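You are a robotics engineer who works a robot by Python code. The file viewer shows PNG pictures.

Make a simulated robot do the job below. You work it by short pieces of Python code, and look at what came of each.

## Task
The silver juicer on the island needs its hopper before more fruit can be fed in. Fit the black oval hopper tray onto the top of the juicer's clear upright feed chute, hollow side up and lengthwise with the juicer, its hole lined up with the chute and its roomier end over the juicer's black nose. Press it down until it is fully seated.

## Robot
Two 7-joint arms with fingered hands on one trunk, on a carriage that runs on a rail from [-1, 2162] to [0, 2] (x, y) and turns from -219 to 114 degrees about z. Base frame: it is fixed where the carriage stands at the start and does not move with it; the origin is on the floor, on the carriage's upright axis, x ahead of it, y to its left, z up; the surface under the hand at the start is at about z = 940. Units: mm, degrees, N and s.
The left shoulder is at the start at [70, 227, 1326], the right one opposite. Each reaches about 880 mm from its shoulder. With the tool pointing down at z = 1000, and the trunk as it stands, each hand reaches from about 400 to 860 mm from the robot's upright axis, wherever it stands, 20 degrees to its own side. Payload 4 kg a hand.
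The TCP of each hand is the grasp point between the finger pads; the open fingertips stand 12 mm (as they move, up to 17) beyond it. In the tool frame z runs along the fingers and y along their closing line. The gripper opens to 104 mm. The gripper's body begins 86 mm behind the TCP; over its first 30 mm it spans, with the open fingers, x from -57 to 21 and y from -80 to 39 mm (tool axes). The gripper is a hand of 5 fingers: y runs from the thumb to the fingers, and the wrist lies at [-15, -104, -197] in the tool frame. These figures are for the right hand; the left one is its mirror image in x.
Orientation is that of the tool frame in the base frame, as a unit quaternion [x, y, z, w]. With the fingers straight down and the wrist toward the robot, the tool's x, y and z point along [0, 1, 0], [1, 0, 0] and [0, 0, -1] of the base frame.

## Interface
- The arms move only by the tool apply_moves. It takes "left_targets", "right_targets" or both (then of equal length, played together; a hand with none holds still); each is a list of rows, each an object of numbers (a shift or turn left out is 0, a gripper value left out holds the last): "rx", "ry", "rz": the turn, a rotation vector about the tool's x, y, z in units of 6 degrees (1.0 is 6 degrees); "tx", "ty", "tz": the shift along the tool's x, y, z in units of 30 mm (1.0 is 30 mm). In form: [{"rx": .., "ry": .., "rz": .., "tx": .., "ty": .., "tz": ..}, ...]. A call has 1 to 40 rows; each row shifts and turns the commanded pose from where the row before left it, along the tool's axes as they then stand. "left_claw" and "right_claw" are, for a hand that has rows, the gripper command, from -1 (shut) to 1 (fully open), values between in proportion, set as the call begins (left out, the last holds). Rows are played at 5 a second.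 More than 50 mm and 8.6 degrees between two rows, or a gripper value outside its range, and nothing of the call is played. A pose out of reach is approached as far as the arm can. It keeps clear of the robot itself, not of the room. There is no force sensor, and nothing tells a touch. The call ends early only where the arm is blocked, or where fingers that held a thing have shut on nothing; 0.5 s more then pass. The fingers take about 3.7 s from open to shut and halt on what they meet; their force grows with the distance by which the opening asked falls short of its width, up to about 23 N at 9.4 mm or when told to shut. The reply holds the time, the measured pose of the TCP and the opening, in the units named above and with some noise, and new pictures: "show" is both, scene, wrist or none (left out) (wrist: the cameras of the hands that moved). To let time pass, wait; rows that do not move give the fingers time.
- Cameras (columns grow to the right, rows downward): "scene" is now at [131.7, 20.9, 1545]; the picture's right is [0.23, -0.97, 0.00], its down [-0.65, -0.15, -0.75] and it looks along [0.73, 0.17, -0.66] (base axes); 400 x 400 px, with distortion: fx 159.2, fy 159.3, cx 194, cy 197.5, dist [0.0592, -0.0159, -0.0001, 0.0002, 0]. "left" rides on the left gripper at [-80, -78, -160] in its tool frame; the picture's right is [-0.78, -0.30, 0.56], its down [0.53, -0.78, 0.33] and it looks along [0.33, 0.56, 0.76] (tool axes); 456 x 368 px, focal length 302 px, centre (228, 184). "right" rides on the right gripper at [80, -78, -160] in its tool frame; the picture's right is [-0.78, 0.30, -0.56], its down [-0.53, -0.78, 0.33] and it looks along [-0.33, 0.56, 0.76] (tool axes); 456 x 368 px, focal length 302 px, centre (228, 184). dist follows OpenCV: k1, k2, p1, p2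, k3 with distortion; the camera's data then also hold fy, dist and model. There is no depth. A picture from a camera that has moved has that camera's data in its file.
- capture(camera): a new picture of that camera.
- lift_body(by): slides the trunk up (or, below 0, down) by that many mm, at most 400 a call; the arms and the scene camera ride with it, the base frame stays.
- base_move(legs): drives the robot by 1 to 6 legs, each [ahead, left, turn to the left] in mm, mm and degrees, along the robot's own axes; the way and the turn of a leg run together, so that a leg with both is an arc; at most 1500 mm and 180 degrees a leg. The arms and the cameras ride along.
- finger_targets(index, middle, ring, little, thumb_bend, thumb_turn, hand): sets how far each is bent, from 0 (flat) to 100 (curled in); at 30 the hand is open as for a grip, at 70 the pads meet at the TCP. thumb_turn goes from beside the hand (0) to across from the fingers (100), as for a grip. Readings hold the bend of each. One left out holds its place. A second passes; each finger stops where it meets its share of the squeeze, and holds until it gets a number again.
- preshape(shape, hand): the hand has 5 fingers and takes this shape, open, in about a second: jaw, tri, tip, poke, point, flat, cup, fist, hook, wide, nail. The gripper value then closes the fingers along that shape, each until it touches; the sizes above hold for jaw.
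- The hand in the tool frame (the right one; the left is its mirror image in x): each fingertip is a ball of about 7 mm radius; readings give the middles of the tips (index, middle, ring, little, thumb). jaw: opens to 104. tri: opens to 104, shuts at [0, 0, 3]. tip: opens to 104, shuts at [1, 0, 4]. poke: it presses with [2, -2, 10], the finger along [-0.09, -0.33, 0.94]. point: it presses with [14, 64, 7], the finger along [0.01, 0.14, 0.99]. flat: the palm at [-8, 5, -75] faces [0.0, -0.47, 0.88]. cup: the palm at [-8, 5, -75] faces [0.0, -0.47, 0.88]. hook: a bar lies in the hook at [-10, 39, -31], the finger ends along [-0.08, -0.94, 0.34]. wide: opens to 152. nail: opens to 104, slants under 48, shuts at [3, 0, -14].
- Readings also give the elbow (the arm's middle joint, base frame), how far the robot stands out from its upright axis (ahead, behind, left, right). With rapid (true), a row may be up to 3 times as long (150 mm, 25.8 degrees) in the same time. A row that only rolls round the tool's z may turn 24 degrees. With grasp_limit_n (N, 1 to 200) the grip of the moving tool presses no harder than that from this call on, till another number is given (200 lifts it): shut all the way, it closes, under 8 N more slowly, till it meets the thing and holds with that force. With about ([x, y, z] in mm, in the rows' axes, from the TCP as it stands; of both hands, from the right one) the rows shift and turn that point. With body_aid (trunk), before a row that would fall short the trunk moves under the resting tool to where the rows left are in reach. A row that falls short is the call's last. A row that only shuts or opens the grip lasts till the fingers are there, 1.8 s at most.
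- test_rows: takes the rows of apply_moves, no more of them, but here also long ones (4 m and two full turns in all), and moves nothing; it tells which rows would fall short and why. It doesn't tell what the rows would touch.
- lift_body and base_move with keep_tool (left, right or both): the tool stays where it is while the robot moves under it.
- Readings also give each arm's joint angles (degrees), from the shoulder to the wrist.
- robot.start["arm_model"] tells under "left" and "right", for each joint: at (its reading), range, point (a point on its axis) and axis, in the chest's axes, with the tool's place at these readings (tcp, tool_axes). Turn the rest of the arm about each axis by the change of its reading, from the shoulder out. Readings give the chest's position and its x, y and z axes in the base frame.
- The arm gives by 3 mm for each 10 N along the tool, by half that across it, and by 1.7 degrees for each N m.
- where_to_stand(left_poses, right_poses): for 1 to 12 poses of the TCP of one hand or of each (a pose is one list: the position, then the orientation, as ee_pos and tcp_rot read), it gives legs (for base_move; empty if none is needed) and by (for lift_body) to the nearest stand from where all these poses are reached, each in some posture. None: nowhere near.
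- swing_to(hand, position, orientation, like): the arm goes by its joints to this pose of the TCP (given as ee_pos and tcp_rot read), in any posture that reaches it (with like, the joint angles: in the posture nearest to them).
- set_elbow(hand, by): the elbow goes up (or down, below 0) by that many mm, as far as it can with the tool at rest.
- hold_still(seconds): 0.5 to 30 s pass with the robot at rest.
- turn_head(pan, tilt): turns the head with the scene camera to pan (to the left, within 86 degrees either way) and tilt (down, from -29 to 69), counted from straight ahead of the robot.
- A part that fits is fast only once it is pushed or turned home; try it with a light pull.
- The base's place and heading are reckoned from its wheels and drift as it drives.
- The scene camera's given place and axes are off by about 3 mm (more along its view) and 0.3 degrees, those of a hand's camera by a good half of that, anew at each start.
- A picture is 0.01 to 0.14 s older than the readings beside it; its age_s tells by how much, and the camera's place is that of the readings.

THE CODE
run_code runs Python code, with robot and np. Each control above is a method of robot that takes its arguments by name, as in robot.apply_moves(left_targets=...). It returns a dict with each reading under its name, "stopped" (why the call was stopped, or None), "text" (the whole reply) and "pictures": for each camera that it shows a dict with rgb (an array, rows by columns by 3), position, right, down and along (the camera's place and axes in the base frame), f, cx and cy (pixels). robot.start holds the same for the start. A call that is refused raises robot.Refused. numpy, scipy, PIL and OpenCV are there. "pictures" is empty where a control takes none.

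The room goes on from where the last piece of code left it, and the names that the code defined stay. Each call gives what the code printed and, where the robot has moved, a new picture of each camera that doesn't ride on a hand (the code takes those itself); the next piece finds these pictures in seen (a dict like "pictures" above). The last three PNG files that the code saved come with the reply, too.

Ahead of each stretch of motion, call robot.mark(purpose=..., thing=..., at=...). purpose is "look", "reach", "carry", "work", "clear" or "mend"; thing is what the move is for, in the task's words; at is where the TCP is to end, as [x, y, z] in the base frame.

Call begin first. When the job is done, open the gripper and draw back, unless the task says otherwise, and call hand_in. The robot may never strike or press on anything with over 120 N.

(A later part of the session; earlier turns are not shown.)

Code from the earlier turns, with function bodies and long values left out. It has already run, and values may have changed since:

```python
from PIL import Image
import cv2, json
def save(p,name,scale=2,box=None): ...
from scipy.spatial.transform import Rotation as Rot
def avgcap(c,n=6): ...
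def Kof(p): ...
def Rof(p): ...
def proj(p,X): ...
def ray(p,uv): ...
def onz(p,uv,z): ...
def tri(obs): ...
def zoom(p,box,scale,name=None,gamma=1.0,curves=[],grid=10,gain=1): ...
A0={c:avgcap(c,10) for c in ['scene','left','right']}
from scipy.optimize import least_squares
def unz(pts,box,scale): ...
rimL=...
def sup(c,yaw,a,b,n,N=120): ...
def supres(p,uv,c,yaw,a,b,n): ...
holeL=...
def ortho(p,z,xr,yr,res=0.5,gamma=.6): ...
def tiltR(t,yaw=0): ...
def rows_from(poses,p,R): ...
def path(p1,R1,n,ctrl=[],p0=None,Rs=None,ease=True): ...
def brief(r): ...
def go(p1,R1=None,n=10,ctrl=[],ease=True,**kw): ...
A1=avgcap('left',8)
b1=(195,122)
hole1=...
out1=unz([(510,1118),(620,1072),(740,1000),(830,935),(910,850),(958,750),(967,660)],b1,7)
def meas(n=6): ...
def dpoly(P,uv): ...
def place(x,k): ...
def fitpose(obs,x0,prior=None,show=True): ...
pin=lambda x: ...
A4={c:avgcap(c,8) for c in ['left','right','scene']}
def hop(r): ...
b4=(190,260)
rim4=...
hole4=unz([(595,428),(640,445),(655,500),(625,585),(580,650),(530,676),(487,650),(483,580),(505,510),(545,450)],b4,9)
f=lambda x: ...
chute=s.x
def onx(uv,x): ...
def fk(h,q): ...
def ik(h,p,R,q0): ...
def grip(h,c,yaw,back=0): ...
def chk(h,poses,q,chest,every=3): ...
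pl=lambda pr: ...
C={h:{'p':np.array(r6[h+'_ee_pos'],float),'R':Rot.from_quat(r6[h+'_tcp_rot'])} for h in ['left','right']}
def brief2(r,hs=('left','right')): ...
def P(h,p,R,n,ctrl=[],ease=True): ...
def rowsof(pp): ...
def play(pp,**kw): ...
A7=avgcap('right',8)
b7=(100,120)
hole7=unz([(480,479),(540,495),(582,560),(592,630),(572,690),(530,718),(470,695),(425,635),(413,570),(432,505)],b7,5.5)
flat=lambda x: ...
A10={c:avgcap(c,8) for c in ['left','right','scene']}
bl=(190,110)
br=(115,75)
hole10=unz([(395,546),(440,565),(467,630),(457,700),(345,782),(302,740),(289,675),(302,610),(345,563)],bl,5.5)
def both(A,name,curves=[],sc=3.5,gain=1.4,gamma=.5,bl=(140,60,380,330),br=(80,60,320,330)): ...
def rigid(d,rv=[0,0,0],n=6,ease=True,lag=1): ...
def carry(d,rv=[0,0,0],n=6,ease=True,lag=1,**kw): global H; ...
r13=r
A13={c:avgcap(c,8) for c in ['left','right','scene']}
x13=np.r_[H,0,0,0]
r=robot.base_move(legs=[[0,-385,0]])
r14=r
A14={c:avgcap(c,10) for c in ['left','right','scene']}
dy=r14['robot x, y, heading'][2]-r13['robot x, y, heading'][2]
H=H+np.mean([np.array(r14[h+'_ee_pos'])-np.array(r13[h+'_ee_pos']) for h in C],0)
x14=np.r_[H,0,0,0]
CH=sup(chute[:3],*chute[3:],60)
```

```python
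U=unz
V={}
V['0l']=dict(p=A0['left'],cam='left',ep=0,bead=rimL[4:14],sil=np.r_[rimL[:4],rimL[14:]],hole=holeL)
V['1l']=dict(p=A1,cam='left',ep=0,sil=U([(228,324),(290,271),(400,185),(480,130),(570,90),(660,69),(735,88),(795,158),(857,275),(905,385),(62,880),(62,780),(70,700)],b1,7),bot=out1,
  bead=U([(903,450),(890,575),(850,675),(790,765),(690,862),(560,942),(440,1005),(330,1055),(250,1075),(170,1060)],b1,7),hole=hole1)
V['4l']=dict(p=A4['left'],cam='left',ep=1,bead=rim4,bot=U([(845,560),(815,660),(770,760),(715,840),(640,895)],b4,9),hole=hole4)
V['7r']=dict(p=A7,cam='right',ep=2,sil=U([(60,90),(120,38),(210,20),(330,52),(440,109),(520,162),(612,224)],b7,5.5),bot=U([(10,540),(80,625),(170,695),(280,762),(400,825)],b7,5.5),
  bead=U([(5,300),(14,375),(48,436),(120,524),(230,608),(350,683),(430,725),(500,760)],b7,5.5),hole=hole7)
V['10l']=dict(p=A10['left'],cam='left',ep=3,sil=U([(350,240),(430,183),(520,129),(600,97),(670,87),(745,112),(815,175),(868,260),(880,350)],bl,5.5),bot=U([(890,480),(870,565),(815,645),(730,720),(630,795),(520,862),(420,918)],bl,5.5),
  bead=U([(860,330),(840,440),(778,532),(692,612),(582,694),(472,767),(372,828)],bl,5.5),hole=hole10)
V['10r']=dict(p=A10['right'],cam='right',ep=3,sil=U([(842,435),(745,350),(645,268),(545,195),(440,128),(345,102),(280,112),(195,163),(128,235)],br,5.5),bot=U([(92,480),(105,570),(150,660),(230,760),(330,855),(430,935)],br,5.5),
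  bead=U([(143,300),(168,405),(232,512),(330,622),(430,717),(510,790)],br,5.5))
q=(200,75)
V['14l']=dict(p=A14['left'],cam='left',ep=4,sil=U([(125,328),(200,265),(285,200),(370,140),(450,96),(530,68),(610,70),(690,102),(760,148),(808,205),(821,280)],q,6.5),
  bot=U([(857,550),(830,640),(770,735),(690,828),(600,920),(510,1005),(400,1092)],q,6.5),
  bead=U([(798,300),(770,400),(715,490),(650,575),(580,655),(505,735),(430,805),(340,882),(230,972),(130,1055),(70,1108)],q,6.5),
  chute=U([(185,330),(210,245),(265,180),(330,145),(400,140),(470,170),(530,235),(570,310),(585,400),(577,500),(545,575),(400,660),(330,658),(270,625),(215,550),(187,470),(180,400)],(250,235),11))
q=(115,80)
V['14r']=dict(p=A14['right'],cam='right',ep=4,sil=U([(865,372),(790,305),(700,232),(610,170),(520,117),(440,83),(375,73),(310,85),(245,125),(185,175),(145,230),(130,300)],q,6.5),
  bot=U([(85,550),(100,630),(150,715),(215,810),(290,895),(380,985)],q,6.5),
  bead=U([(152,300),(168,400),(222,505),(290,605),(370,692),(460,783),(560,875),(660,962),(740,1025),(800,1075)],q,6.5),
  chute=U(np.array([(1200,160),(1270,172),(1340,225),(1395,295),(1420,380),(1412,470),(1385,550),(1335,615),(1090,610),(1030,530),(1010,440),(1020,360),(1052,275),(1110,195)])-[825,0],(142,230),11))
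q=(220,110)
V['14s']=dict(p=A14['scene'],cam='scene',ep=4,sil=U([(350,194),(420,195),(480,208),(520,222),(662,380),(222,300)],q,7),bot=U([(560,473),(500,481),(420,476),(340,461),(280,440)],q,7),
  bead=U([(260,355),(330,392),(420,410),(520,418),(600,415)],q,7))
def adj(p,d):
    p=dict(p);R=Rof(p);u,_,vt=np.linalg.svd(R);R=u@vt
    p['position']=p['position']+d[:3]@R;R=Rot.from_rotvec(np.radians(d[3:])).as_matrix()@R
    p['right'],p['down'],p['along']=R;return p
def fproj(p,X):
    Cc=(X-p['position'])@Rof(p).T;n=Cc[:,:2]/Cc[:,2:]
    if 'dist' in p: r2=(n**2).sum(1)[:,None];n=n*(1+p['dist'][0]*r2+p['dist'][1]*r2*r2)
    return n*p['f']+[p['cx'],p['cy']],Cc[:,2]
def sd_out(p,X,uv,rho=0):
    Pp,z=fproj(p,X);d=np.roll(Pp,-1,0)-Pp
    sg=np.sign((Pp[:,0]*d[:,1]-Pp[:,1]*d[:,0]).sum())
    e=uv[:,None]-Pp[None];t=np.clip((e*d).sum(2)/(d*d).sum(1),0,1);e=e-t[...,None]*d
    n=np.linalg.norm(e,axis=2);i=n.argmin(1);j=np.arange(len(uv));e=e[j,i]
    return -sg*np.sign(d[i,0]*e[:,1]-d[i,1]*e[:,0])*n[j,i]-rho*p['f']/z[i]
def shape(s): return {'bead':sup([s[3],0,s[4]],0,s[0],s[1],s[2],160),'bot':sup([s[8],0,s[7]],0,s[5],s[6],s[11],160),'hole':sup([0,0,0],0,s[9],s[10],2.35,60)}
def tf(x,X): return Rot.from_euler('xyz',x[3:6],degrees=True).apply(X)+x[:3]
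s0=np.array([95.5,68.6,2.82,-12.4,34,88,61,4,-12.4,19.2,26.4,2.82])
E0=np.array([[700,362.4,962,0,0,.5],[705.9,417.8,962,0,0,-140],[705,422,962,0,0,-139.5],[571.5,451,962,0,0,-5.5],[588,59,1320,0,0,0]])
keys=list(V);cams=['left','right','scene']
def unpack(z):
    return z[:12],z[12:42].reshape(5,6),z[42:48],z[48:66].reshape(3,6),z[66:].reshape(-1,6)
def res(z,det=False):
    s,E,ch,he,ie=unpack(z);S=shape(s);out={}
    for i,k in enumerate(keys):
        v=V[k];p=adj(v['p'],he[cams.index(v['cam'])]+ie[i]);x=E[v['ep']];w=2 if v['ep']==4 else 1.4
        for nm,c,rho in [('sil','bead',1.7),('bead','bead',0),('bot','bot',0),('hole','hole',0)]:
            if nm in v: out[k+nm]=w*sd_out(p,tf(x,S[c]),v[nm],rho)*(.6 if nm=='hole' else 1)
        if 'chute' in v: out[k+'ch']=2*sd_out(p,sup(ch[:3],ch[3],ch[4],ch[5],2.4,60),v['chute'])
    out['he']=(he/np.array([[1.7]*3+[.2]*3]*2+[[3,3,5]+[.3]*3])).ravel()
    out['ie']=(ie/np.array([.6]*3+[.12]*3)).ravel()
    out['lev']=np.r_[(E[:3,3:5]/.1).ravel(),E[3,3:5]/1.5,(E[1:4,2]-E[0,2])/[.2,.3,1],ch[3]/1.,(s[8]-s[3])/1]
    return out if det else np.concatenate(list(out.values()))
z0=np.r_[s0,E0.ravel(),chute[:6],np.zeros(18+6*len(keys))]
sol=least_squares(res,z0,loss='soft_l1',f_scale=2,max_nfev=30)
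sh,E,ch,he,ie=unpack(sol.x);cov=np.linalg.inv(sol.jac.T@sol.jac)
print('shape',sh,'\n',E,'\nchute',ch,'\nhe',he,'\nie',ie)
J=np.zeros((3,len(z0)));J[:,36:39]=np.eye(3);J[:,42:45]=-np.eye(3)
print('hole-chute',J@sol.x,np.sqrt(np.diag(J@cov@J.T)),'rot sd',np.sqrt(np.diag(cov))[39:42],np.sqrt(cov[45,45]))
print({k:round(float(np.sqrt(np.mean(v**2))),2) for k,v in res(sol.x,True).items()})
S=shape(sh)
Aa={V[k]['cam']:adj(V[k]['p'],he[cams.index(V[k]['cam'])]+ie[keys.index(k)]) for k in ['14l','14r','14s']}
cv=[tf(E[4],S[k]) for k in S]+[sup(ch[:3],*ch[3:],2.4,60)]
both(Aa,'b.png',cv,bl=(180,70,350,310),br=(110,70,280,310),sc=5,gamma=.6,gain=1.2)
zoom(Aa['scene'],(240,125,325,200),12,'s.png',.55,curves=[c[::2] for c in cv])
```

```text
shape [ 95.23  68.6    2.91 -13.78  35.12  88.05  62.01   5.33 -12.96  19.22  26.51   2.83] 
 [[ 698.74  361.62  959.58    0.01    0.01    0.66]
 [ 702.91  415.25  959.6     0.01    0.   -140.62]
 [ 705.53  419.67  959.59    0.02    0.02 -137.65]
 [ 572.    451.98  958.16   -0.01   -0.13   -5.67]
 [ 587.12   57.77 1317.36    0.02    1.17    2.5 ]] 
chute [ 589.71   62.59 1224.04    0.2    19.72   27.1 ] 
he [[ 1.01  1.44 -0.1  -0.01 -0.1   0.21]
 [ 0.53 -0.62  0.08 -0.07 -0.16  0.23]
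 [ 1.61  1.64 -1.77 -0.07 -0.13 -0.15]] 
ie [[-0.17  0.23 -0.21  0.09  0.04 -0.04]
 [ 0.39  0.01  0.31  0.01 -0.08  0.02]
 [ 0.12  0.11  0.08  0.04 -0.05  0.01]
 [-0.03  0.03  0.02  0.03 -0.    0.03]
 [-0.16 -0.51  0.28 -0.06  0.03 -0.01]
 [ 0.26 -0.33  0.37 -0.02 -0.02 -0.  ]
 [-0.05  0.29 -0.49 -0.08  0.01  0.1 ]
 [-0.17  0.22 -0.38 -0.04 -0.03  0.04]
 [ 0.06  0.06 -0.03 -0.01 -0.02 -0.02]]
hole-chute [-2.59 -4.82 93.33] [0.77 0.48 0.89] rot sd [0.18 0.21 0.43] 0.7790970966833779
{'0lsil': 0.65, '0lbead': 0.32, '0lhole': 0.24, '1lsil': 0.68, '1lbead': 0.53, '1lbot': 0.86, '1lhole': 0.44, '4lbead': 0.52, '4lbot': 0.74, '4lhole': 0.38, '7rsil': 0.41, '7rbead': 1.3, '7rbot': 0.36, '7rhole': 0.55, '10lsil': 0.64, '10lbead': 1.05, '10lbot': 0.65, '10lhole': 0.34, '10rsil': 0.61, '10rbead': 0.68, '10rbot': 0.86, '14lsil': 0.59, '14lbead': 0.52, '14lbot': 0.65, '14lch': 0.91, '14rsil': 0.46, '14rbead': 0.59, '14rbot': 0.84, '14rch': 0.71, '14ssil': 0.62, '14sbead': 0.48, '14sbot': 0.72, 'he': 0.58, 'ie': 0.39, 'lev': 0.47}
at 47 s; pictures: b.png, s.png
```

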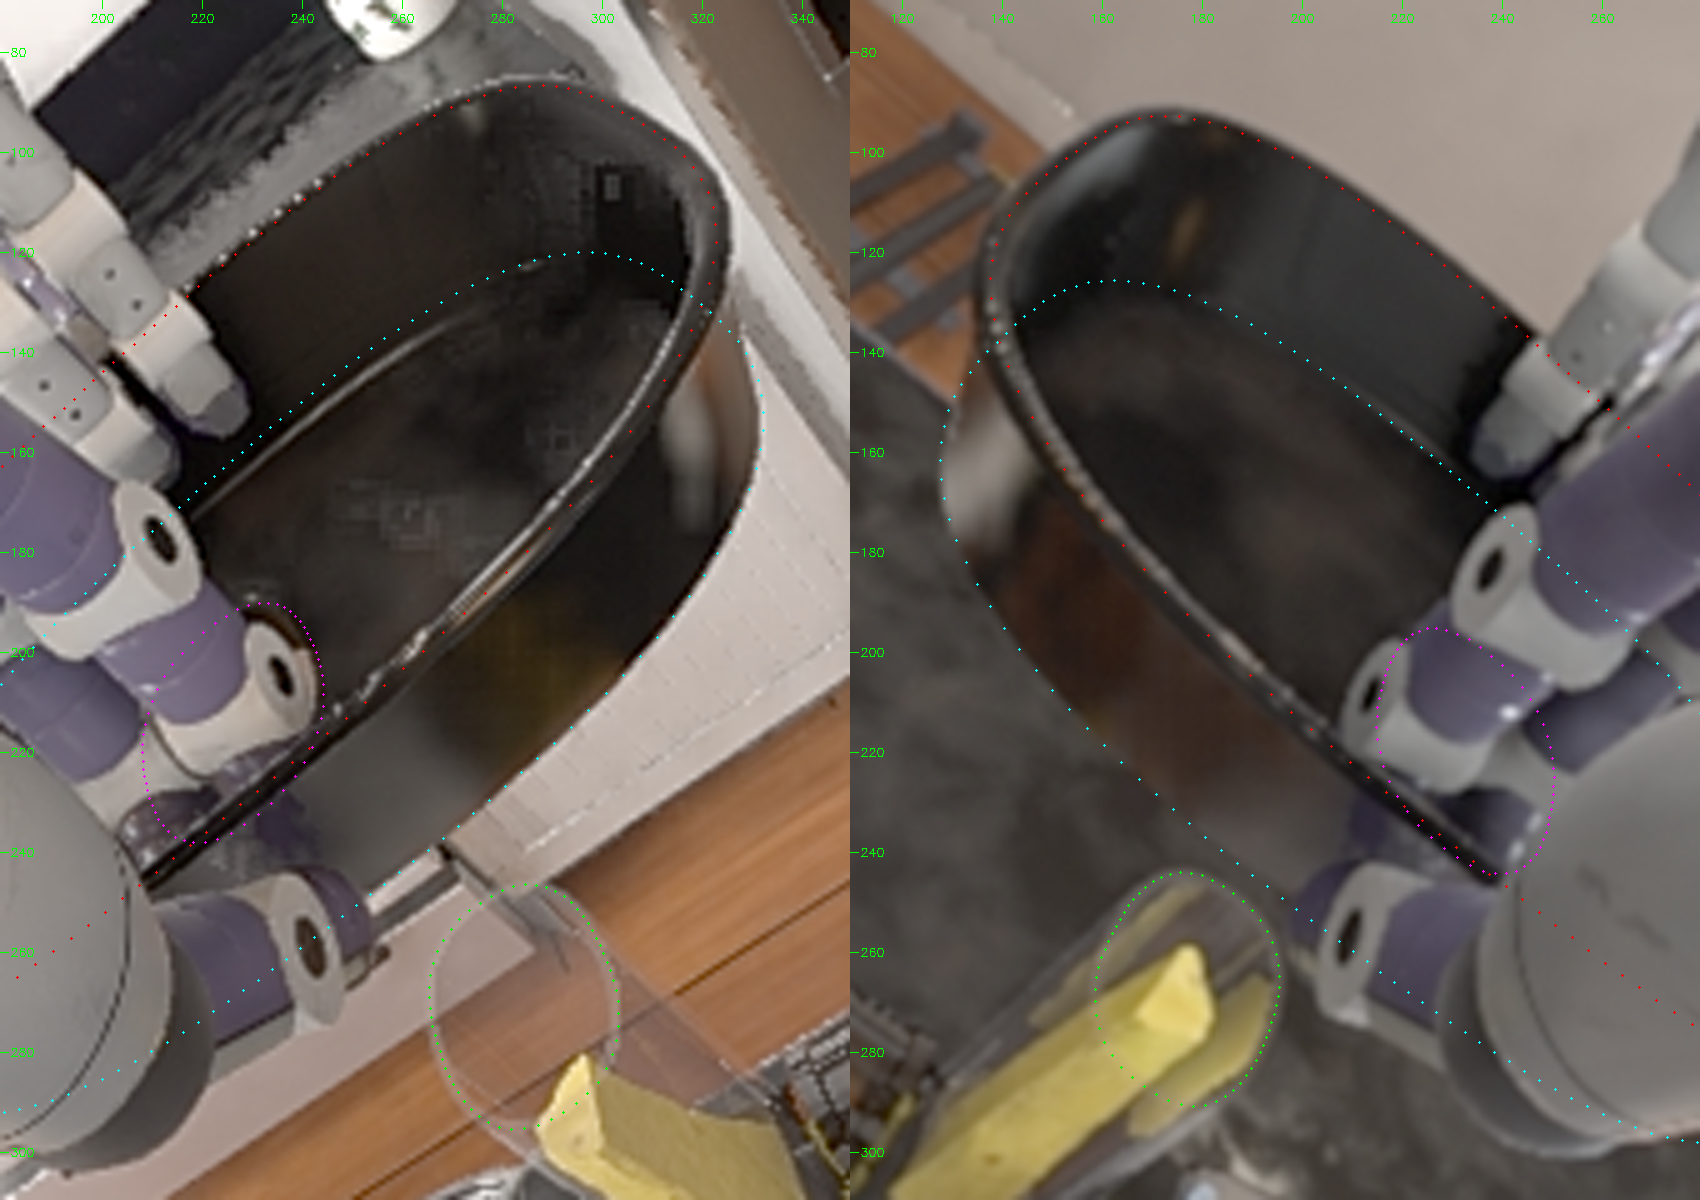

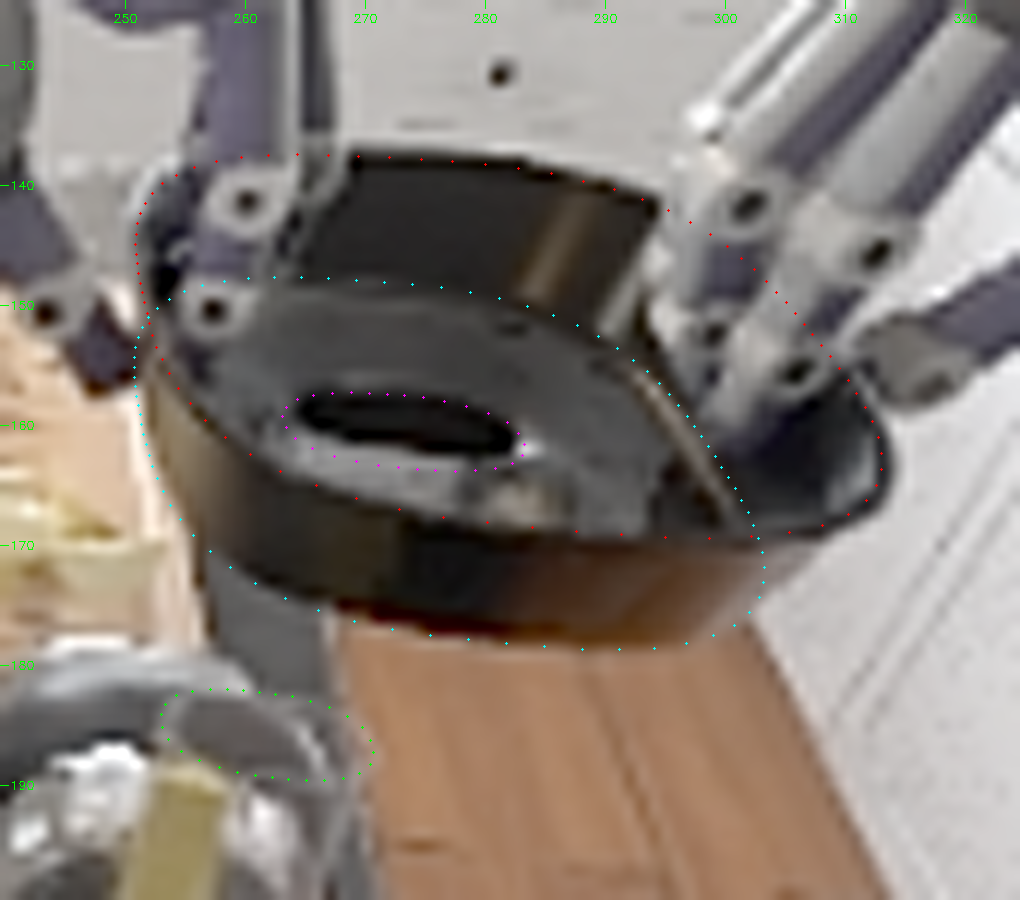

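```python
H=E[4,:3].copy()
r=carry([2.6,4.8,-68],[0,-1.2,-2.4],n=8);r15=r
A15={c:avgcap(c,10) for c in ['left','right','scene']}
Ab={c:adj(A15[c],he[i]) for i,c in enumerate(cams)}
x15=np.r_[H,0,0,0.1]
tube=np.vstack([sup(ch[:3]-[0,0,d],ch[3],ch[4]+1,ch[5]+1,2.4,60) for d in [0,30,60,90]])
cv=[tf(x15,S[k]) for k in S]+[tube]
both(Ab,'b.png',cv,bl=(190,70,400,340),br=(60,70,270,340),sc=4,gamma=.6,gain=1.2)
zoom(Ab['scene'],(230,140,315,245),10,'s.png',.55,curves=[c[::2] for c in cv])
```

```text
t 50.0 stopped None chest [0.0, 166.3, 1327.5]
  left [579.4, 121.6, 1271.7] err [ 0.78 -3.93  1.76] [-0.31 -0.37 -0.01] open 0.6 [71.0, 71.0, 71.0, 71.0, 67.0, 100.0] 
    tips [[-5.7, 4.6, 2.8], [11.4, 2.1, 4.7], [26.6, 1.9, -0.4], [40.8, 3.8, -12.2], [-0.6, -11.0, 2.9]] 
    q [81.2, 18.7, -56.9, 70.4, 115.4, -75.4, -50.3] elbow [395.2, 482.9, 1285.7]
  right [572.3, -2.2, 1272.4] err [-1.47 -4.93  0.7 ] [-0.04 -0.27 -0.16] open 0.2 [70.0, 71.0, 71.0, 71.0, 68.0, 100.0] 
    tips [[5.5, 4.6, 3.9], [-11.0, 3.2, 3.3], [-28.1, 2.1, 0.6], [-43.1, 3.4, -12.2], [0.1, -11.3, 2.2]] 
    q [103.7, 46.3, -97.0, 72.9, -25.9, 76.4, 103.5] elbow [314.1, -290.6, 1383.9]
H [ 589.72   62.57 1249.36]
at 50 s; pictures: scene, b.png, s.png
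```

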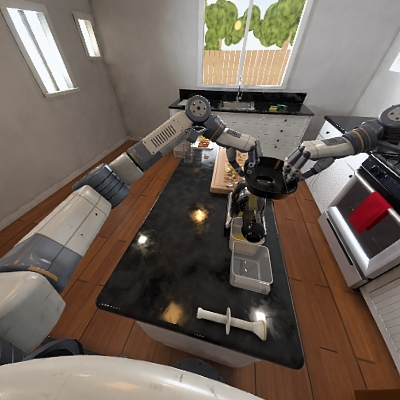

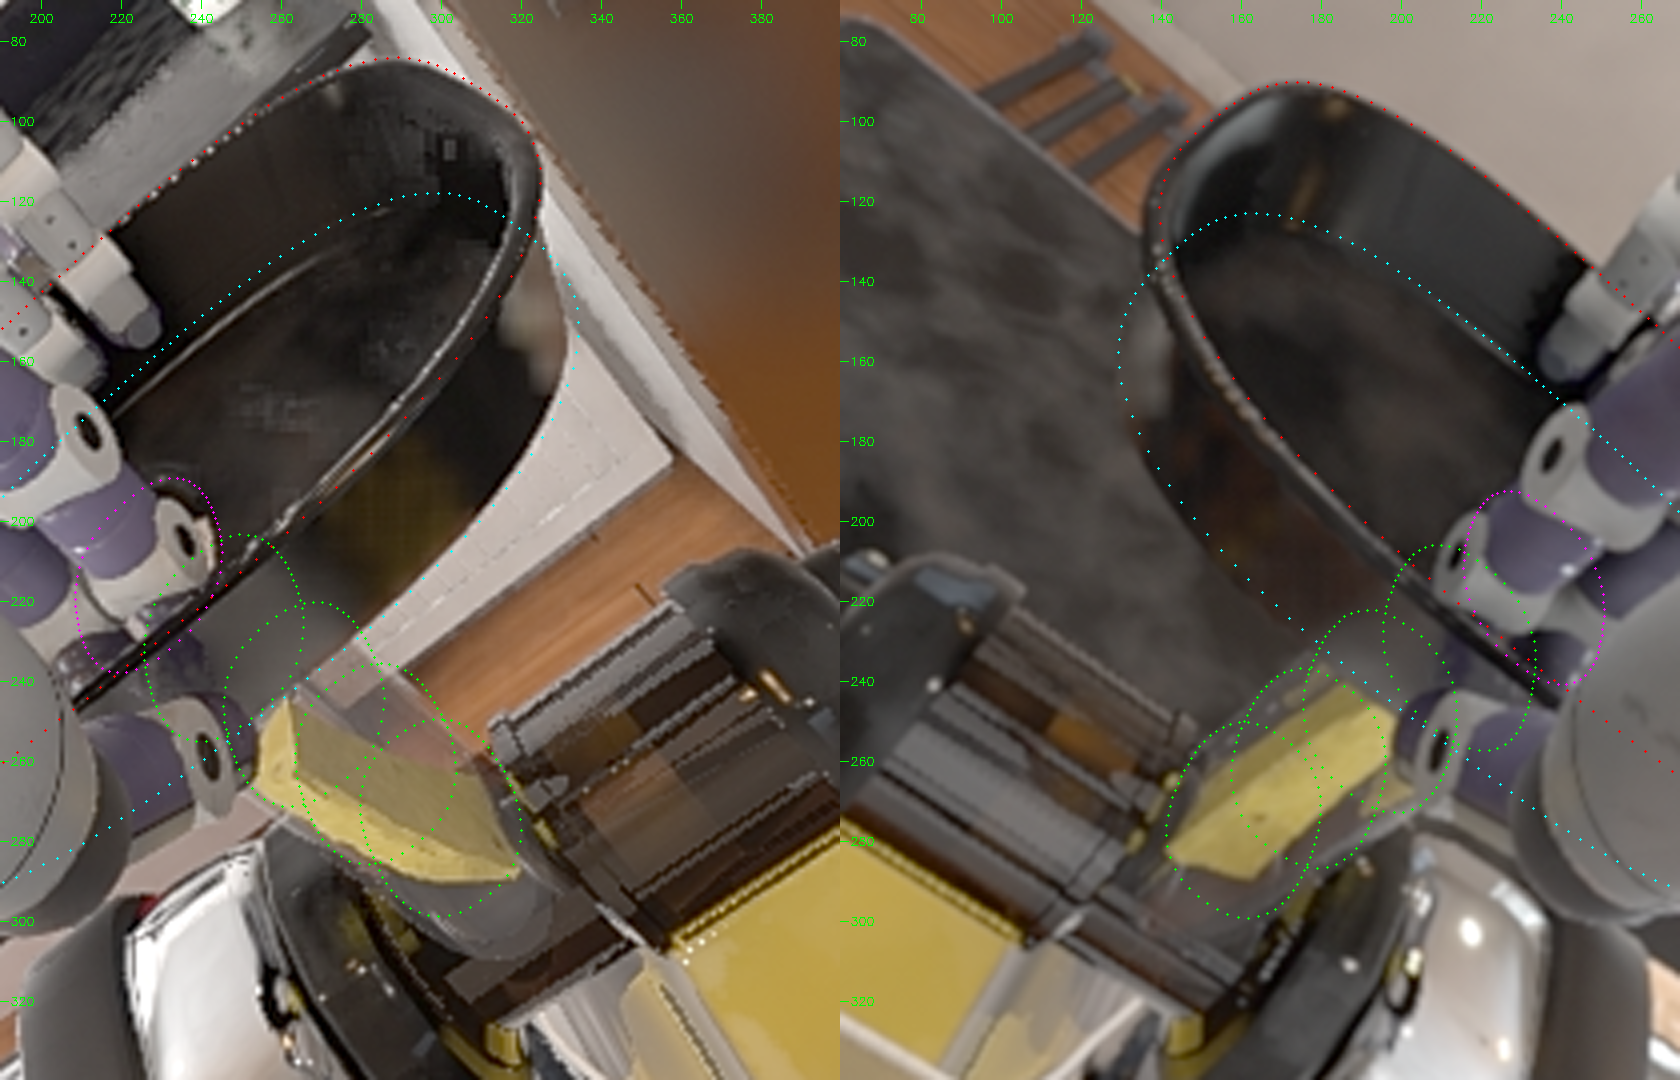

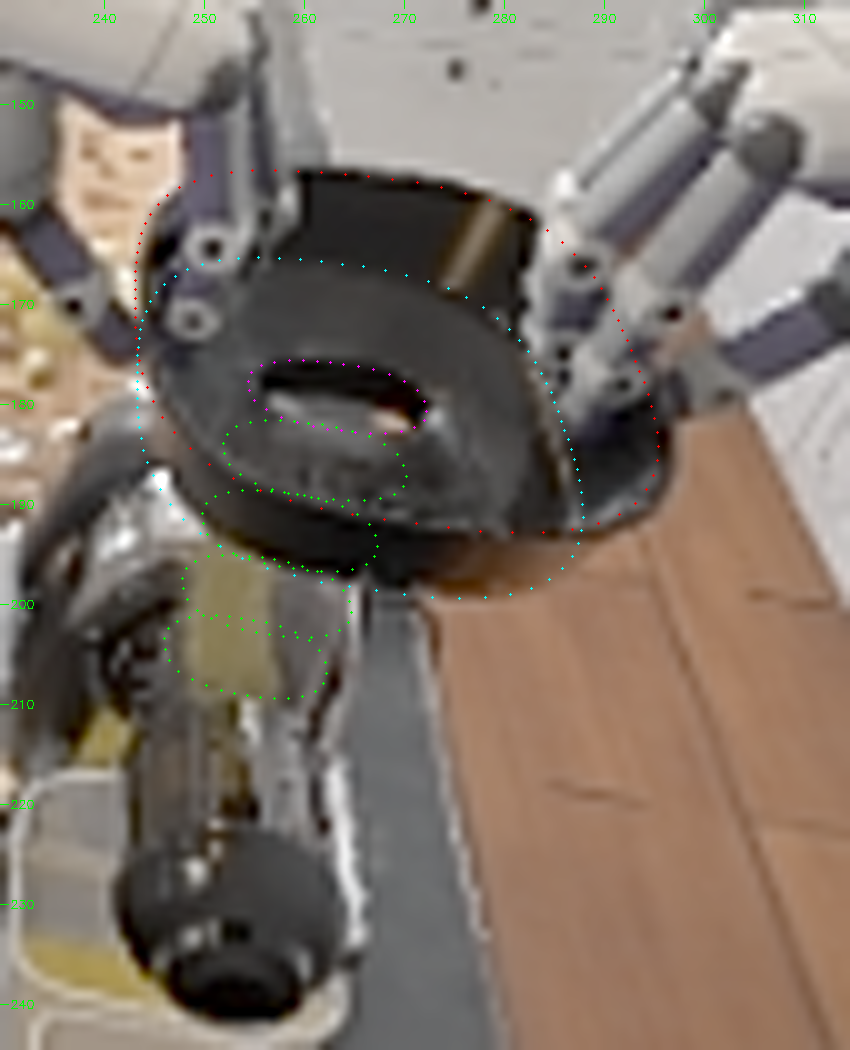

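```python
for c in cams: print(c,A13[c]['position'],A14[c]['position'],A15[c]['position'])
for h in C:
    for rr,A in [(r13,A13),(r14,A14),(r15,A15)]:
        print(h,Rot.from_quat(rr[h+'_tcp_rot']).inv().apply(A[h]['position']-np.array(rr[h+'_ee_pos'])))
Image.fromarray(np.hstack([zoom(A14['left'],(275,258,385,358),8,None,.7,gain=1.2),zoom(A14['right'],(90,245,200,345),8,None,.7,gain=1.2)])).save('a.png')
Image.fromarray(np.hstack([zoom(A15['left'],(245,220,355,320),8,None,.7,gain=1.2),zoom(A15['right'],(105,220,215,320),8,None,.7,gain=1.2)])).save('b.png')
Image.fromarray(np.hstack([zoom(A15['left'],(200,75,345,255),6,None,.55,gain=1.2),zoom(A15['right'],(115,80,260,260),6,None,.55,gain=1.5)])).save('c.png')
```

```text
left [ 509.9  651.3 1457.8] [ 508.6  259.1 1458.4] [ 517.5  264.8 1387.7]
right [ 516.2  244.2 1460.3] [ 515.1 -147.5 1459.7] [ 506.8 -142.7 1389. ]
scene [ 132.1  579.8 1545.5] [ 131.7  188.3 1545.5] [ 131.5  185.1 1545.5]
left [ -80.71  -77.39 -159.01]
left [ -81.17  -74.9  -159.38]
left [ -79.81  -77.86 -159.25]
right [  79.18  -76.9  -160.35]
right [  80.8   -78.88 -159.32]
right [  80.4   -77.44 -158.63]
at 50 s; pictures: a.png, b.png, c.png
```

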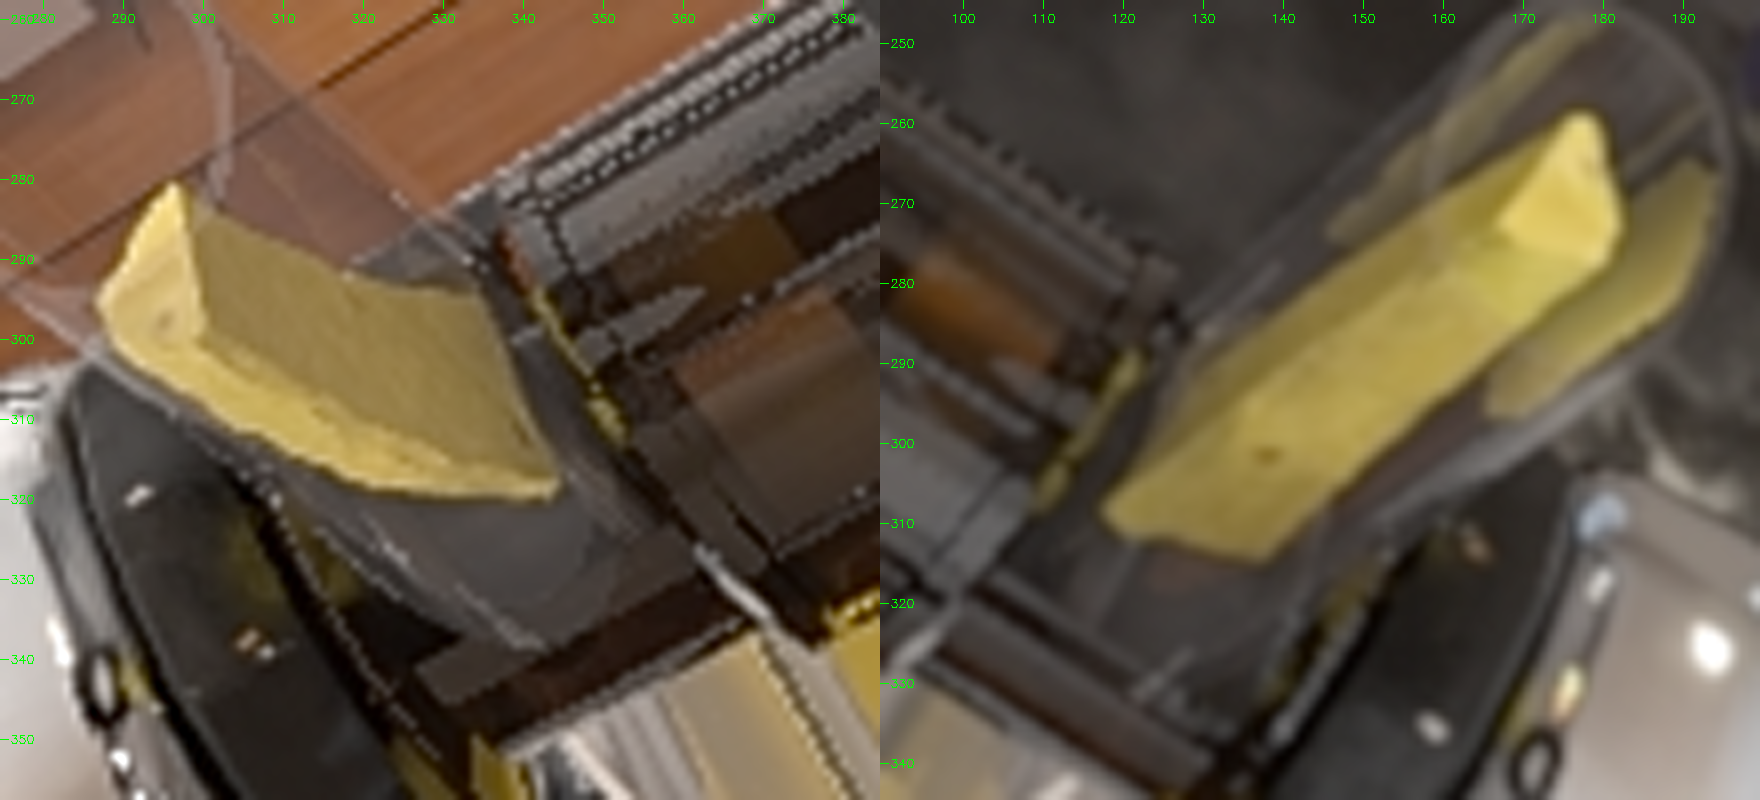

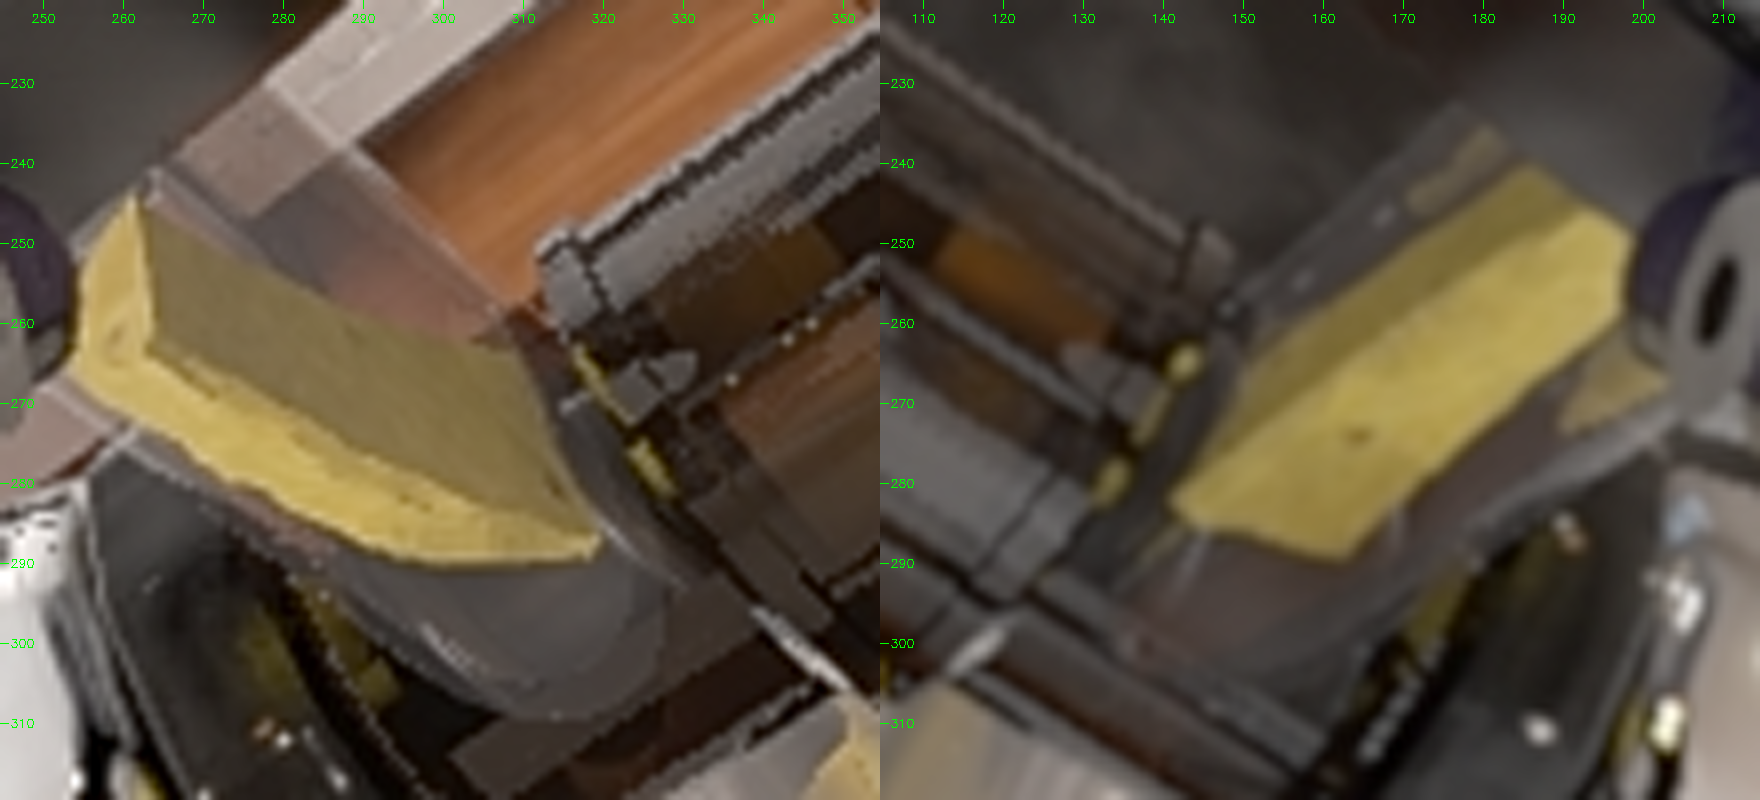

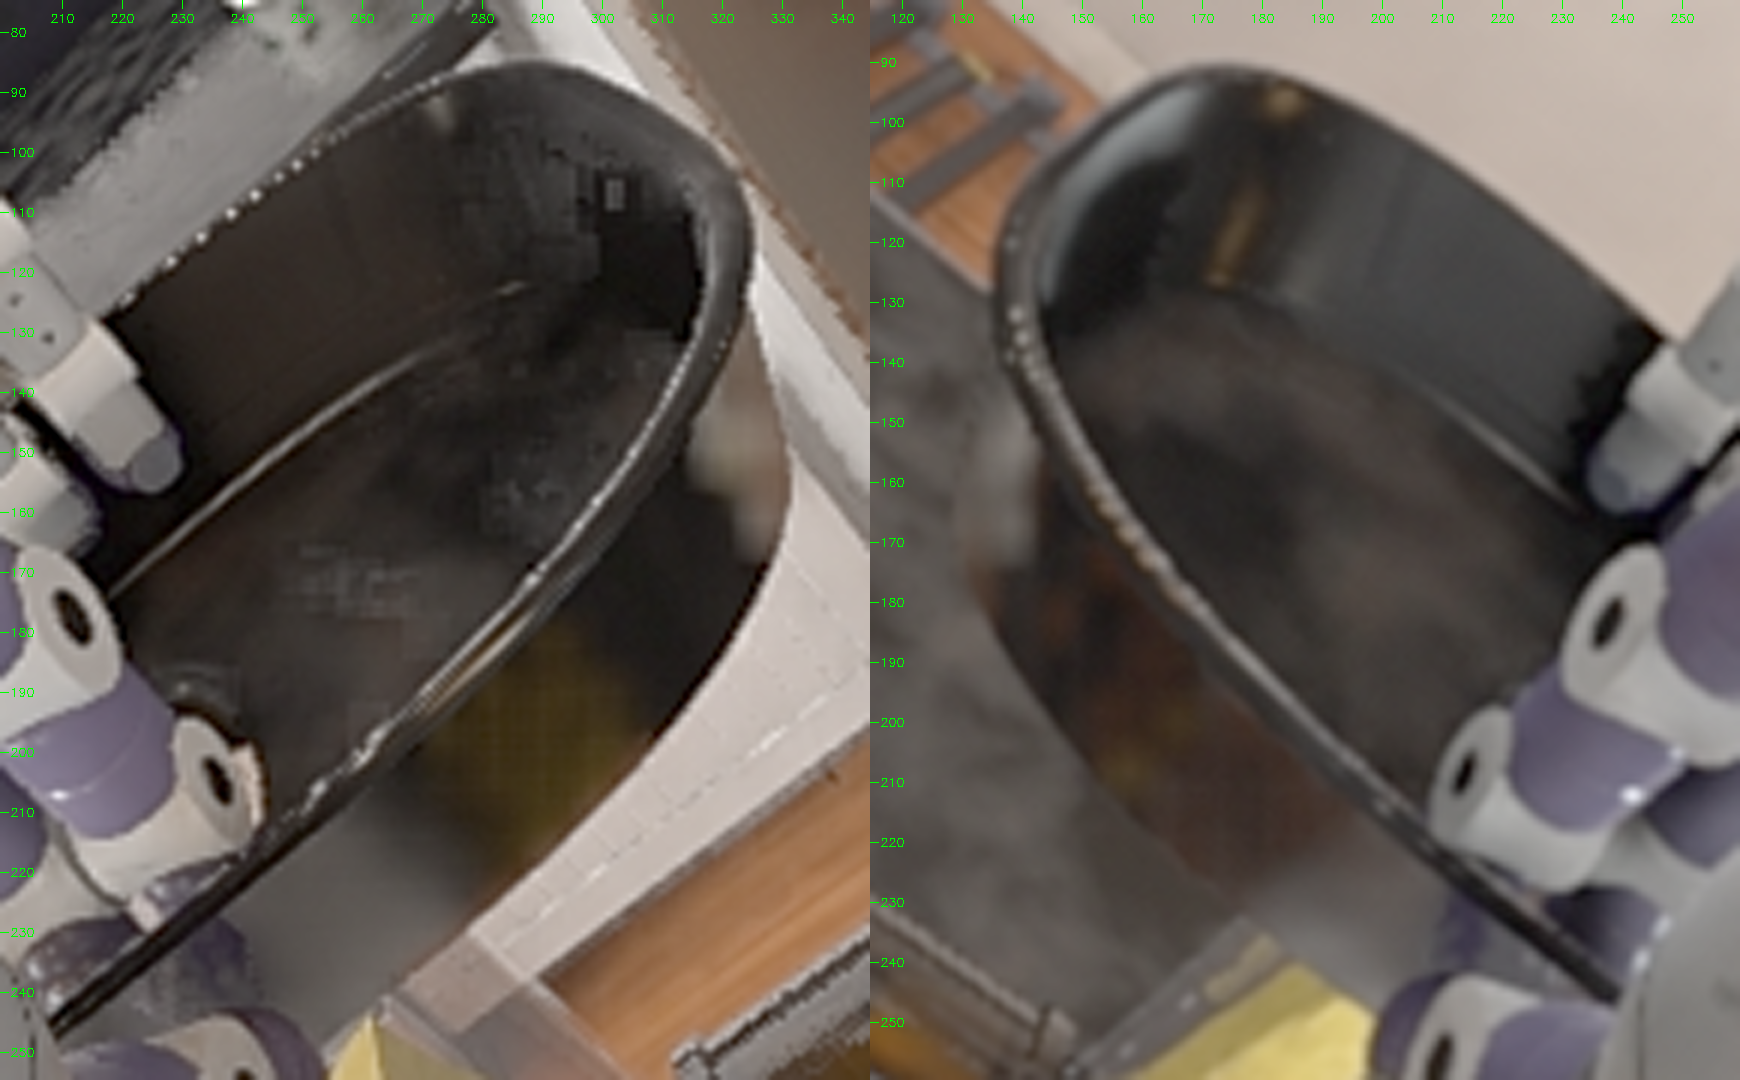

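```python
FB={'14l':((275,258),0),'14r':((90,245),880),'15l':((245,220),0),'15r':((105,220),880)}
FT=[{'14l':(175,182),'14r':(1500,235),'15l':(137,188)},
{'14l':(205,340),'14r':(1578,112),'15l':(153,350)},
{'14l':(480,294),'14r':(1100,513),'15l':(520,347),'15r':(1167,497)},
{'14l':(558,485),'15l':(600,540)},
{'14l':(605,415),'14r':(1126,370),'15l':(648,465),'15r':(1184,360)},
{'14l':(542,305),'14r':(1048,490),'15l':(586,362),'15r':(1111,482)},
{'14r':(1268,455),'15r':(1358,435)},{'14r':(1272,562),'15r':(1350,562)},{'14l':(165,320),'15l':(118,338)}]
FT=[{k:U(np.array(v)-[FB[k][1],0],FB[k][0],8) for k,v in f.items()} for f in FT]
q=(200,75)
V['15l']=dict(p=A15['left'],cam='left',ep=5,sil=U([(115,305),(185,245),(262,186),(340,132),(415,88),(490,63),(560,63),(635,95),(700,138),(745,190),(756,260)],q,6),
 bot=U([(791,505),(768,585),(712,675),(640,760),(555,848),(470,927),(390,990)],q,6),bead=U([(733,277),(708,370),(659,452),(600,530),(535,604),(466,678),(397,742),(314,813),(212,896),(120,973),(65,1021)],q,6))
q=(115,80);o=np.array([870,0])
V['15r']=dict(p=A15['right'],cam='right',ep=5,sil=U([(1675,340),(1605,280),(1520,210),(1440,153),(1355,103),(1280,73),(1222,64),(1162,75),(1102,112),(1046,160),(1010,212),(995,277)]-o,q,6),
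 bot=U([(968,580),(1012,658),(1072,745),(1140,822),(1240,915)]-o,q,6),bead=U([(1016,277),(1031,368),(1080,465),(1142,556),(1216,637),(1298,720),(1390,806),(1482,886),(1556,945),(1610,990)]-o,q,6))
keys=list(V);NE=6;NF=len(FT)
def unpack(z):
    a=np.split(z,np.cumsum([12,6*NE,6,18,6*len(keys)]));return a[0],a[1].reshape(-1,6),a[2],a[3].reshape(3,6),a[4].reshape(-1,6),a[5].reshape(-1,3)
def res(z,det=False):
    s,E,ch,he,ie,F=unpack(z);S=shape(s);out={}
    for i,k in enumerate(keys):
        v=V[k];p=adj(v['p'],he[cams.index(v['cam'])]+ie[i]);x=E[v['ep']];w=2 if v['ep']>=4 else 1.4
        for nm,c,rho in [('sil','bead',1.7),('bead','bead',0),('bot','bot',0),('hole','hole',0)]:
            if nm in v: out[k+nm]=w*sd_out(p,tf(x,S[c]),v[nm],rho)*(.6 if nm=='hole' else 1)
        if 'chute' in v: out[k+'ch']=2*sd_out(p,sup(ch[:3],ch[3],ch[4],ch[5],2.4,60),v['chute'])
        idx=[j for j,f in enumerate(FT) if k in f]
        if idx: out[k+'F']=2*(fproj(p,F[idx])[0]-[FT[j][k] for j in idx]).ravel()
    out['he']=(he/np.array([[1.7]*3+[.2]*3]*2+[[3,3,5]+[.3]*3])).ravel()
    out['ie']=(ie/np.array([[1.5 if V[k]['ep']>4 else .6]*3+[.12]*3 for k in keys])).ravel()
    out['lev']=np.r_[(E[:3,3:5]/.1).ravel(),E[3,3:5]/1.5,(E[1:4,2]-E[0,2])/[.2,.3,1],ch[3]/1.,(s[8]-s[3])/1]
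    return out if det else np.concatenate(list(out.values()))
F0=np.array([tri([(V[k]['p'],uv) for k,uv in f.items()])[0] for f in FT])
z0=np.r_[sh,E.ravel(),x15,ch,he.ravel(),ie.ravel(),np.zeros(12),F0.ravel()]
sol=least_squares(res,z0,loss='soft_l1',f_scale=2,max_nfev=25)
sh,E,ch,he,ie,F=unpack(sol.x);cov=np.linalg.inv(sol.jac.T@sol.jac)
print('shape',sh,'\n',E,'\nchute',ch,'\nhe',he,'\nie',ie[-5:],'\nF',F)
J=np.zeros((3,len(z0)));J[:,42:45]=np.eye(3);J[:,48:51]=-np.eye(3)
print('hole-chute',J@sol.x,np.sqrt(np.diag(J@cov@J.T)))
print({k:round(float(np.sqrt(np.mean(v**2))),2) for k,v in res(sol.x,True).items() if k[:2] in('14','15')})
```

```text
shape [ 95.35  68.62   2.92 -13.77  35.13  88.27  62.15   5.48 -12.99  19.24  26.52   2.83] 
 [[ 698.7   361.66  959.43    0.01    0.01    0.64]
 [ 702.9   415.46  959.45    0.01    0.   -140.62]
 [ 705.27  419.72  959.44    0.02    0.02 -137.6 ]
 [ 572.13  451.91  957.98   -0.02   -0.13   -5.62]
 [ 587.41   57.82 1316.6     0.03    1.2     2.53]
 [ 590.44   60.   1249.27    0.29   -0.14    0.04]] 
chute [ 590.38   62.63 1222.81    0.17   19.8    27.18] 
he [[ 0.97  1.57 -0.39 -0.01 -0.1   0.22]
 [ 0.49 -0.42 -0.17 -0.06 -0.17  0.27]
 [ 1.58  1.88 -1.41 -0.05 -0.12 -0.16]] 
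ie [[-0.    0.58 -0.51 -0.01 -0.    0.06]
 [-0.16  0.39 -0.38  0.03 -0.01  0.02]
 [ 0.06  0.07 -0.02 -0.01 -0.02 -0.03]
 [-0.38 -1.58 -0.59 -0.08  0.02  0.03]
 [-0.24 -0.4  -0.44 -0.06 -0.03  0.03]] 
F [[ 589.25   64.48 1200.75]
 [ 592.65   88.02 1203.3 ]
 [ 577.06   49.03 1121.63]
 [ 580.79   77.31 1118.34]
 [ 570.77   71.58 1117.2 ]
 [ 571.09   51.41 1114.64]
 [ 591.12   60.   1138.8 ]
 [ 605.41   61.26 1115.21]
 [ 597.96   79.99 1199.51]]
hole-chute [ 0.06 -2.63 26.46] [0.78 0.6  0.77]
{'14lsil': 0.55, '14lbead': 0.52, '14lbot': 0.58, '14lch': 0.92, '14lF': 0.28, '14rsil': 0.47, '14rbead': 0.61, '14rbot': 0.84, '14rch': 0.72, '14rF': 0.77, '14ssil': 0.63, '14sbead': 0.47, '14sbot': 0.7, '15lsil': 0.61, '15lbead': 0.53, '15lbot': 0.59, '15lF': 0.5, '15rsil': 0.39, '15rbead': 0.55, '15rbot': 0.55, '15rF': 0.39}
at 50 s; pictures: none, as the robot has not moved
```

```python
def shifts(ds,**kw):
    global H
    pp={h:[(C[h]['p']+np.array(d,float),C[h]['R']) for d in ds] for h in C}
    r=play(pp,**kw);H=H+np.array(ds[-1],float);return r
H=E[5,:3].copy()
for h in C: C[h]['p']=C[h]['p']+[0,-4.4,0]
r=shifts([[0,1.8,-1],[0,2.6,-2.5],[0,2.6,-4.5],[0,2.6,-7],[0,2.6,-9.5],[0,2.6,-12],[0,2.6,-14]]);r16=r
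A16={c:avgcap(c,10) for c in cams}
from scipy.ndimage import map_coordinates
S=shape(sh)
ref={c:adj(A15[c],he[i]+ie[keys.index('15'+c[0])]) for i,c in enumerate(cams[:2])}
def gray(p): return (255*(p['rgbf'].mean(2)/255)**.6).astype(np.uint8)
def normals(p,X,uv):
    e=.3;g=np.c_[sd_out(p,X,uv+[e,0])-sd_out(p,X,uv-[e,0]),sd_out(p,X,uv+[0,e])-sd_out(p,X,uv-[0,e])];return g/np.linalg.norm(g,axis=1)[:,None]
def prof(p,q,n,ts):
    t=np.array([-n[1],n[0]]);im=(p['rgbf']/255)**.6
    return np.array([np.mean([map_coordinates(im[...,c],(q+ts[:,None]*n+k*t)[:,::-1].T,order=1) for k in range(-3,4)],0) for c in range(3)]).T
def edgeshift(p0,p1,q,n,rng=8):
    ts=np.arange(-2.5,2.51,.25);a=np.gradient(prof(p0,q,n,ts),axis=0)
    T=np.arange(-2.5-rng,2.51+rng,.25);b=np.gradient(prof(p1,q,n,T),axis=0)
    sc=np.array([(a*b[i:i+len(ts)]).sum()/np.sqrt((a*a).sum()*((b[i:i+len(ts)]**2).sum()+.2*(a*a).sum())) for i in range(len(T)-len(ts)+1)])
    i=sc.argmax();return i*.25-rng,sc[i]
def track(A,x0,name='b.png'):
    obs=[];fo=[];pc={}
    for i,c in enumerate(cams[:2]):
        k='15'+c[0];v=V[k];pc[c]=adj(A[c],he[i]+ie[keys.index(k)])
        for nm,cu,rho in [('sil','bead',1.7),('bead','bead',0),('bot','bot',0)]:
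            n=normals(ref[c],tf(E[5],S[cu]),v[nm]);ds=np.array([edgeshift(A15[c],A[c],q,m) for q,m in zip(v[nm],n)])
            ok=ds[:,1]>.7;print(c,nm,np.where(ok,ds[:,0],np.nan))
            if ok.any(): obs.append((i,cu,rho,(v[nm]+n*ds[:,:1])[ok]))
        for j,f in enumerate(FT):
            if k not in f: continue
            pr=fproj(pc[c],F[j:j+1])[0][0];off=f[k]-fproj(ref[c],F[j:j+1])[0][0]
            g=lambda p,q,w:cv2.resize(cv2.getRectSubPix(p['rgbf'].astype(np.float32),(w,w),tuple(map(float,q))),None,fx=4,fy=4,interpolation=cv2.INTER_CUBIC)
            m=cv2.matchTemplate(g(A[c],pr+off,21),g(A15[c],f[k],11),cv2.TM_CCOEFF_NORMED);_,mv,_,ml=cv2.minMaxLoc(m)
            d=np.array(ml)/4-5
            if mv>.88: fo.append((i,j,pr+d));print('  F',j,d,round(mv,2),end='')
        print()
    def f(z):
        ps=[adj(pc[c],z[6+6*i:12+6*i]) for i,c in enumerate(cams[:2])]
        return np.concatenate([2*sd_out(ps[i],tf(z,S[cu]),uv,rho) for i,cu,rho,uv in obs]+[2*(fproj(ps[i],F[j:j+1])[0][0]-uv) for i,j,uv in fo]+[z[6:]/np.tile([.8]*3+[.12]*3,2)])
    s=least_squares(f,np.r_[x0,np.zeros(12)],loss='soft_l1',f_scale=1.5);x=s.x[:6]
    print('hole-chute',x[:3]-ch[:3],'rot',x[3:],'cam',s.x[6:])
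    both({c:adj(pc[c],s.x[6+6*i:12+6*i]) for i,c in enumerate(cams[:2])},name,[tf(x,S[k]) for k in S]+[F],bl=(190,70,400,340),br=(60,70,270,340),sc=4,gamma=.6,gain=1.2)
    return x
x16=track(A16,np.r_[H,0,0,0])
```

```text
t 51.9 stopped None chest [0.2, 166.2, 1327.6]
  left [578.6, 125.8, 1256.3] err [-0.02  2.07  0.36] [-0.07 -0.5   0.02] open 0.6 [71.0, 71.0, 71.0, 71.0, 67.0, 100.0] 
    tips [[-5.7, 4.6, 2.8], [11.4, 2.1, 4.7], [26.6, 1.9, -0.4], [40.8, 3.8, -12.2], [-0.6, -11.0, 2.9]] 
    q [80.1, 19.7, -58.1, 71.2, 115.8, -74.1, -51.5] elbow [393.2, 488.0, 1283.8]
  right [573.1, 0.9, 1258.0] err [-0.67 -0.03  0.3 ] [-0.04 -0.29 -0.05] open 0.2 [70.0, 71.0, 71.0, 72.0, 68.0, 100.0] 
    tips [[5.5, 4.6, 3.9], [-11.0, 2.1, 2.8], [-27.6, 1.4, -0.5], [-43.1, 3.4, -12.2], [0.1, -11.3, 2.2]] 
    q [102.4, 46.3, -97.2, 73.6, -26.3, 75.3, 102.6] elbow [311.9, -293.1, 1377.5]
left sil [ nan 1.   6.25 0.75 1.25 0.25 0.25 0.   0.   0.5  1.  ]
left bead [ 1.   -6.    1.    1.25  1.   -2.    1.75  1.    0.5   0.5   0.25]
left bot [0.   0.25 0.5  0.25 0.25 0.25 0.25]
  F 2 [ 0.25 -0.25] 0.92  F 3 [ 0.  -0.5] 0.98  F 4 [0.5 0. ] 0.95
right sil [-1.25 -1.25 -1.5  -1.75 -1.75 -1.75 -1.5  -0.75 -0.25 -0.25  0.5    nan]
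right bead [ 1.    1.    0.75  0.75  0.5   0.25  0.   -0.25 -0.25  0.25]
right bot [0.75 0.75 0.75  nan 0.5 ]
  F 2 [-0.75  0.5 ] 0.99  F 4 [0. 0.] 0.96  F 5 [-0.5  0.5] 0.98  F 6 [-0.5   0.25] 0.97  F 7 [-0.25  0.25] 1.0
hole-chute [ 0.52 -0.57 12.83] rot [-0.36 -0.63  0.44] cam [-0.1   0.23  0.44  0.02 -0.   -0.03  0.37 -0.26 -0.05 -0.02  0.    0.02]
at 52 s; pictures: scene, b.png
```

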